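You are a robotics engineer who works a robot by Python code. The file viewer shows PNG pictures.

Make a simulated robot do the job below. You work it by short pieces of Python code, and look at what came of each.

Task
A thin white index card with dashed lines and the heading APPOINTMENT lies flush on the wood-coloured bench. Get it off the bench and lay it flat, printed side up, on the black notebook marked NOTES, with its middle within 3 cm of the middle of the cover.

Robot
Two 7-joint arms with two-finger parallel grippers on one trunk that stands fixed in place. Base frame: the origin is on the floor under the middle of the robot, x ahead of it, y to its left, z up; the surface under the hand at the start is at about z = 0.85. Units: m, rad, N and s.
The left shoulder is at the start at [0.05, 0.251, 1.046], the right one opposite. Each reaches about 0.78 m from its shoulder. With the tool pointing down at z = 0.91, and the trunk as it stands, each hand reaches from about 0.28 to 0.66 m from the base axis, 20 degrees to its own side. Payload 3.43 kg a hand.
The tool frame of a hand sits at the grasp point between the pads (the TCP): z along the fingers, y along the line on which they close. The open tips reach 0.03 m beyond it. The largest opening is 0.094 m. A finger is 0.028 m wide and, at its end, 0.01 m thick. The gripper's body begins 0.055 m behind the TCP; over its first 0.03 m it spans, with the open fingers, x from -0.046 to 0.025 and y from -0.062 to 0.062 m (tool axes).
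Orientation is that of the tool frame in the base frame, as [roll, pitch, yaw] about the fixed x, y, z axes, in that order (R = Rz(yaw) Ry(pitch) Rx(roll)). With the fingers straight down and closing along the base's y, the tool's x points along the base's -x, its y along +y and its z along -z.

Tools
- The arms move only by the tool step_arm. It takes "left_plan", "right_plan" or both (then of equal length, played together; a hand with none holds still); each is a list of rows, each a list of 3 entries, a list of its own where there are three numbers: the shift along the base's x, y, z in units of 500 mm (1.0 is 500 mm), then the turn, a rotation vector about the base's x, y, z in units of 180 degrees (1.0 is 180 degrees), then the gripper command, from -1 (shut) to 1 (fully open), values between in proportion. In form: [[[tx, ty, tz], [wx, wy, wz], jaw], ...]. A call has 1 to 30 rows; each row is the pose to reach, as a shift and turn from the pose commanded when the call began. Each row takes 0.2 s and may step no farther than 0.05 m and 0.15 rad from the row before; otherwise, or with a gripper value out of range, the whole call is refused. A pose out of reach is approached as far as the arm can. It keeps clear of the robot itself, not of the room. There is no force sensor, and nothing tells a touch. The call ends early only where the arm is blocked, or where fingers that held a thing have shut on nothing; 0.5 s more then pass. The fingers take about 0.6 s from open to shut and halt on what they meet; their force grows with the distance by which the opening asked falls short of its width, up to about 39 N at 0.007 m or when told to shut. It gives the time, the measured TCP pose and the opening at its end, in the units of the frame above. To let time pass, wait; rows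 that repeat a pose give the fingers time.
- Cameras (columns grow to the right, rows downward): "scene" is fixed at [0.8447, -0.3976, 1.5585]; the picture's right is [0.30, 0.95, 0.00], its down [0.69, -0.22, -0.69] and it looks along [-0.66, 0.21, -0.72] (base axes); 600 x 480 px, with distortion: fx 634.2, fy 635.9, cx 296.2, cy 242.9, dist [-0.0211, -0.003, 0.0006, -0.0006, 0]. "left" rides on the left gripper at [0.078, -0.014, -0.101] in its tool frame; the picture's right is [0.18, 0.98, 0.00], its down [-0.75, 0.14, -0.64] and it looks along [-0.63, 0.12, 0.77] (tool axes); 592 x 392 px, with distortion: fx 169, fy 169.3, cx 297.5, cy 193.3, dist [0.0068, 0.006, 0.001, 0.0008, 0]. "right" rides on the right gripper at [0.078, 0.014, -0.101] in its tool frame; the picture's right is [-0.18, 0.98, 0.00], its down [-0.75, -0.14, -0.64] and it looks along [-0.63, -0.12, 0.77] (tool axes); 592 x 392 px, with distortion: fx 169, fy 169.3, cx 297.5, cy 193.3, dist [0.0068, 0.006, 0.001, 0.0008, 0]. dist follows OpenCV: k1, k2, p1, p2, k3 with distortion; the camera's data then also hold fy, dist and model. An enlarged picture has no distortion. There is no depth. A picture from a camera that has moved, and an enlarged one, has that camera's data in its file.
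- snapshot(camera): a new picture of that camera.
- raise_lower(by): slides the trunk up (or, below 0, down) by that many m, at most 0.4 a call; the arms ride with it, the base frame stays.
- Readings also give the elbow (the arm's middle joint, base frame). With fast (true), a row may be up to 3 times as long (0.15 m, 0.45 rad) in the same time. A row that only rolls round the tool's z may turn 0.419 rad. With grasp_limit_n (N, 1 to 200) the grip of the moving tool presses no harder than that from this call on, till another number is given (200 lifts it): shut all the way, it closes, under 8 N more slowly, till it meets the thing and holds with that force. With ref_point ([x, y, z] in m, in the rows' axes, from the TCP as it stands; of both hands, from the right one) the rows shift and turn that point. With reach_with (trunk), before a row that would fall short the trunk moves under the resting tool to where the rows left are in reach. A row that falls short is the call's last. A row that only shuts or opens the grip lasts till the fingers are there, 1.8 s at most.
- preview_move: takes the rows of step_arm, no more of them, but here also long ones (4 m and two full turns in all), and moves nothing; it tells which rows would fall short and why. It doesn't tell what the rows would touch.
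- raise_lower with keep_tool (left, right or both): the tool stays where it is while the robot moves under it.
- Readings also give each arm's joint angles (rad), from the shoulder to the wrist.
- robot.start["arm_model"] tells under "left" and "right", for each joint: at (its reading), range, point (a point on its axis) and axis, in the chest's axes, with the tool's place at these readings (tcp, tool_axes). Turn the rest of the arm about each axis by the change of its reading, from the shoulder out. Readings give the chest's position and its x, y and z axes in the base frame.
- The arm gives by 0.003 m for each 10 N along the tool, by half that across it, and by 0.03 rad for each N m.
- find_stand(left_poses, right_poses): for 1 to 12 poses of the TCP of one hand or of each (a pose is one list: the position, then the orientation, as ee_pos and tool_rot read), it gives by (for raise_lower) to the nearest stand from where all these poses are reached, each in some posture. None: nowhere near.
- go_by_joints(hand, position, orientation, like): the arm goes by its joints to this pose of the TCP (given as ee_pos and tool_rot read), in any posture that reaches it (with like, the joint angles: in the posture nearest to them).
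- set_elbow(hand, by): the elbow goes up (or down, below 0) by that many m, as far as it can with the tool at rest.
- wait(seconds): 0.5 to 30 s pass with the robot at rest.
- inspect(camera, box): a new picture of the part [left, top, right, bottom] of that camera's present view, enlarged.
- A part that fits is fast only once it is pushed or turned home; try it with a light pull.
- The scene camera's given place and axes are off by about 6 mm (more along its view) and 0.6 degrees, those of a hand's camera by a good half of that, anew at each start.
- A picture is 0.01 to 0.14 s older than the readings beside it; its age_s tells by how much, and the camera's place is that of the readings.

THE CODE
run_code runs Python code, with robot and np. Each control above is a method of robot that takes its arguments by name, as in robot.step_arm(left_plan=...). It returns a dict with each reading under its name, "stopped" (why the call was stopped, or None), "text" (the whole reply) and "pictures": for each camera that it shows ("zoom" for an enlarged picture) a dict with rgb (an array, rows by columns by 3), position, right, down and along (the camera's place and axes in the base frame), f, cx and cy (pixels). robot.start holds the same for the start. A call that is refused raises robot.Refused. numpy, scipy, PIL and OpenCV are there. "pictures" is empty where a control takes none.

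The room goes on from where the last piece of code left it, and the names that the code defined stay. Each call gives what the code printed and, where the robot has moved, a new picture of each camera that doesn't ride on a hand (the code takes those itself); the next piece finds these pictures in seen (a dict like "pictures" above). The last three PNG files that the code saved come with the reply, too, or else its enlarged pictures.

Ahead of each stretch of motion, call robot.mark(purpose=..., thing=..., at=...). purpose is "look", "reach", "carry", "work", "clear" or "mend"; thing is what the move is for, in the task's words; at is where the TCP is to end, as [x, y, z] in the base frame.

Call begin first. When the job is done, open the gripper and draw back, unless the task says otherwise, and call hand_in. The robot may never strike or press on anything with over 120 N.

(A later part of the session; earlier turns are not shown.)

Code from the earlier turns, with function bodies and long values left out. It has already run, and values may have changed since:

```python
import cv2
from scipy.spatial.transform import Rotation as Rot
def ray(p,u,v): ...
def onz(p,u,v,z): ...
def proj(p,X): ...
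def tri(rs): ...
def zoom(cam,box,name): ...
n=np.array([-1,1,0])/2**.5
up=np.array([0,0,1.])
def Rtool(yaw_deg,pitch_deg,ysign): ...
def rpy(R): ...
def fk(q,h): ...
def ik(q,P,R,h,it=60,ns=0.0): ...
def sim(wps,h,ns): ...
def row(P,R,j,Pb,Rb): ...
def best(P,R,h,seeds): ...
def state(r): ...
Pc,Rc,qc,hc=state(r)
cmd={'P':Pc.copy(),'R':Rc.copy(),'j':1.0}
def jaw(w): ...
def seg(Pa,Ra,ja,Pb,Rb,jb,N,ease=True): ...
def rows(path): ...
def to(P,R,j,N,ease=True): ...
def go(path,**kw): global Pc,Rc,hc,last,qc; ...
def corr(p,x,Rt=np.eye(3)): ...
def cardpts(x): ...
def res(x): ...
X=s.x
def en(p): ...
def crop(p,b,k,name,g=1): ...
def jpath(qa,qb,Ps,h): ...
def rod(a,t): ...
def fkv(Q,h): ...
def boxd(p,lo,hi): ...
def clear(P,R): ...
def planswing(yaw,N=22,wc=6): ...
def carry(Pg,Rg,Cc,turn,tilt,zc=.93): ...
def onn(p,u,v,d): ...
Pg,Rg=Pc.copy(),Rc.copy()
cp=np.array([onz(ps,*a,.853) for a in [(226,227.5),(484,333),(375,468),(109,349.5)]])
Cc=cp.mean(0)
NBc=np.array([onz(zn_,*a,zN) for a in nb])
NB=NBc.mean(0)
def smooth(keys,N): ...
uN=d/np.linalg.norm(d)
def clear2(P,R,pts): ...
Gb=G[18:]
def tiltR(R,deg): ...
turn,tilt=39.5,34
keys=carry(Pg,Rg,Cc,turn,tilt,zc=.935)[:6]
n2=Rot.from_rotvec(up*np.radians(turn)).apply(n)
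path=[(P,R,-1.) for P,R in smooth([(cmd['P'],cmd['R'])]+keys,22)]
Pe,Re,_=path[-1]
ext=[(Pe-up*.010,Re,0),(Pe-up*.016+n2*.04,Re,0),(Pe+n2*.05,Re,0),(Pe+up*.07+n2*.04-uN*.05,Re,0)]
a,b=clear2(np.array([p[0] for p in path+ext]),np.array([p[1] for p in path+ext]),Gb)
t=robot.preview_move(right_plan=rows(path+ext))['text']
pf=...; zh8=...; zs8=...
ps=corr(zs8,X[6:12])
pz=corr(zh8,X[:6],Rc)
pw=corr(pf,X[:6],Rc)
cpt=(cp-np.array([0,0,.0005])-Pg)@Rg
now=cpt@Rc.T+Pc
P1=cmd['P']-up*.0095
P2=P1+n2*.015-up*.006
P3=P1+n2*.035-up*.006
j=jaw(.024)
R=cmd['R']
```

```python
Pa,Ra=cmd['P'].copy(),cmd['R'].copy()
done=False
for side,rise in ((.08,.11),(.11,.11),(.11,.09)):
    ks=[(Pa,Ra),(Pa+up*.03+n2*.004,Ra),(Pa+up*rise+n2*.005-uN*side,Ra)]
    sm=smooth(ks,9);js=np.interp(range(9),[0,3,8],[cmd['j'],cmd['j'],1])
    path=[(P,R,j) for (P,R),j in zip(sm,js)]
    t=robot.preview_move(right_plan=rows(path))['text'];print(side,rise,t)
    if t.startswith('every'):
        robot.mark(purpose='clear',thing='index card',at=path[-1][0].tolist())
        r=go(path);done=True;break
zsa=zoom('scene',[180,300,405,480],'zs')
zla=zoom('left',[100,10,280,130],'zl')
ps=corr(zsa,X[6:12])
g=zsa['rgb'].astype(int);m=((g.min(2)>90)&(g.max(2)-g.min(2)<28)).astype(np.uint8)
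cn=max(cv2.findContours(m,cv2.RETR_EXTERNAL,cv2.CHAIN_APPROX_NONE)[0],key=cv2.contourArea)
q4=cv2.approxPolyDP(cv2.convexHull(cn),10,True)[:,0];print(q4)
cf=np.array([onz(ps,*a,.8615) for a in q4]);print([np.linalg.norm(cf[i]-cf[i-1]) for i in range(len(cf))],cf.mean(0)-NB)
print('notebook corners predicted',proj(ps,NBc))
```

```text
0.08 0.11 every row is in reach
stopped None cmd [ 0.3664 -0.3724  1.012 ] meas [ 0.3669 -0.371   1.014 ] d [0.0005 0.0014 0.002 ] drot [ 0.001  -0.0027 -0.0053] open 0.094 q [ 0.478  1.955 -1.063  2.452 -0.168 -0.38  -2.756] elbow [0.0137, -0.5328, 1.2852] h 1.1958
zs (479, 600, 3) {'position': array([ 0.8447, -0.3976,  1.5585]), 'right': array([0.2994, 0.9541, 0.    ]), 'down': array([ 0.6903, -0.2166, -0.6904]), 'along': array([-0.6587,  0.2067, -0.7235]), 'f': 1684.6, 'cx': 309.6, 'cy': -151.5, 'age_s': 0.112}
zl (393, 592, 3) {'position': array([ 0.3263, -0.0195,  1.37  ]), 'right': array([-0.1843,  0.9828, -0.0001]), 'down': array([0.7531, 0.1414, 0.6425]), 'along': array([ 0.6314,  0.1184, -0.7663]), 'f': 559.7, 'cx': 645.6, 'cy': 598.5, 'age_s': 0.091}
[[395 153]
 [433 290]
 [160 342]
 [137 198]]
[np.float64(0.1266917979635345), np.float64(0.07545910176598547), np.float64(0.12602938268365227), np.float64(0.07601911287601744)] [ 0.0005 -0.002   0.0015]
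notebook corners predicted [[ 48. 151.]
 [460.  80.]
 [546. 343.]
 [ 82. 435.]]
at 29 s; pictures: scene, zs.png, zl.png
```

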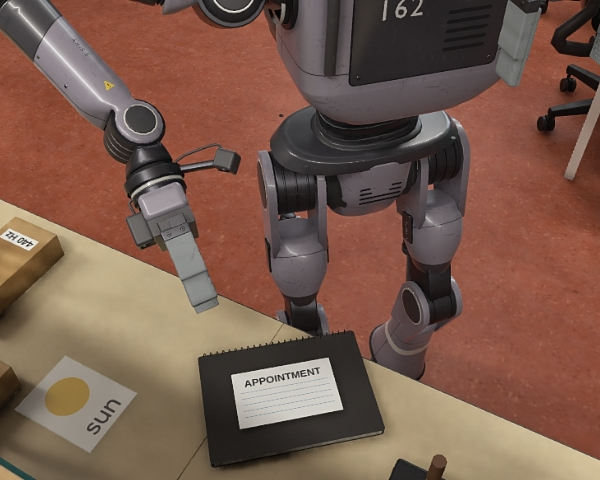

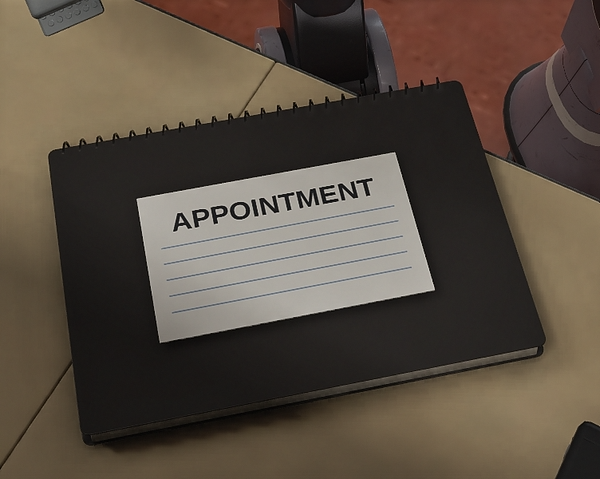

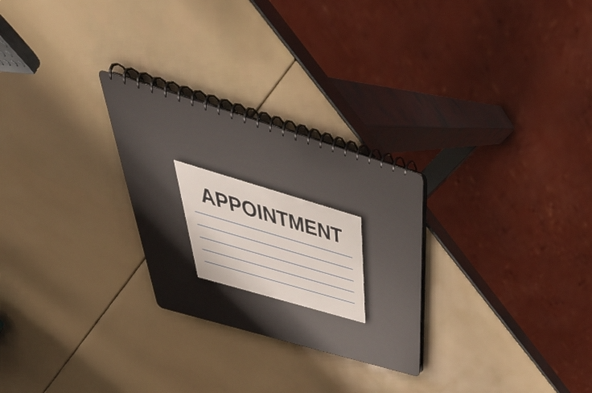

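Request:
hand_in()

```text
Handed in.
```

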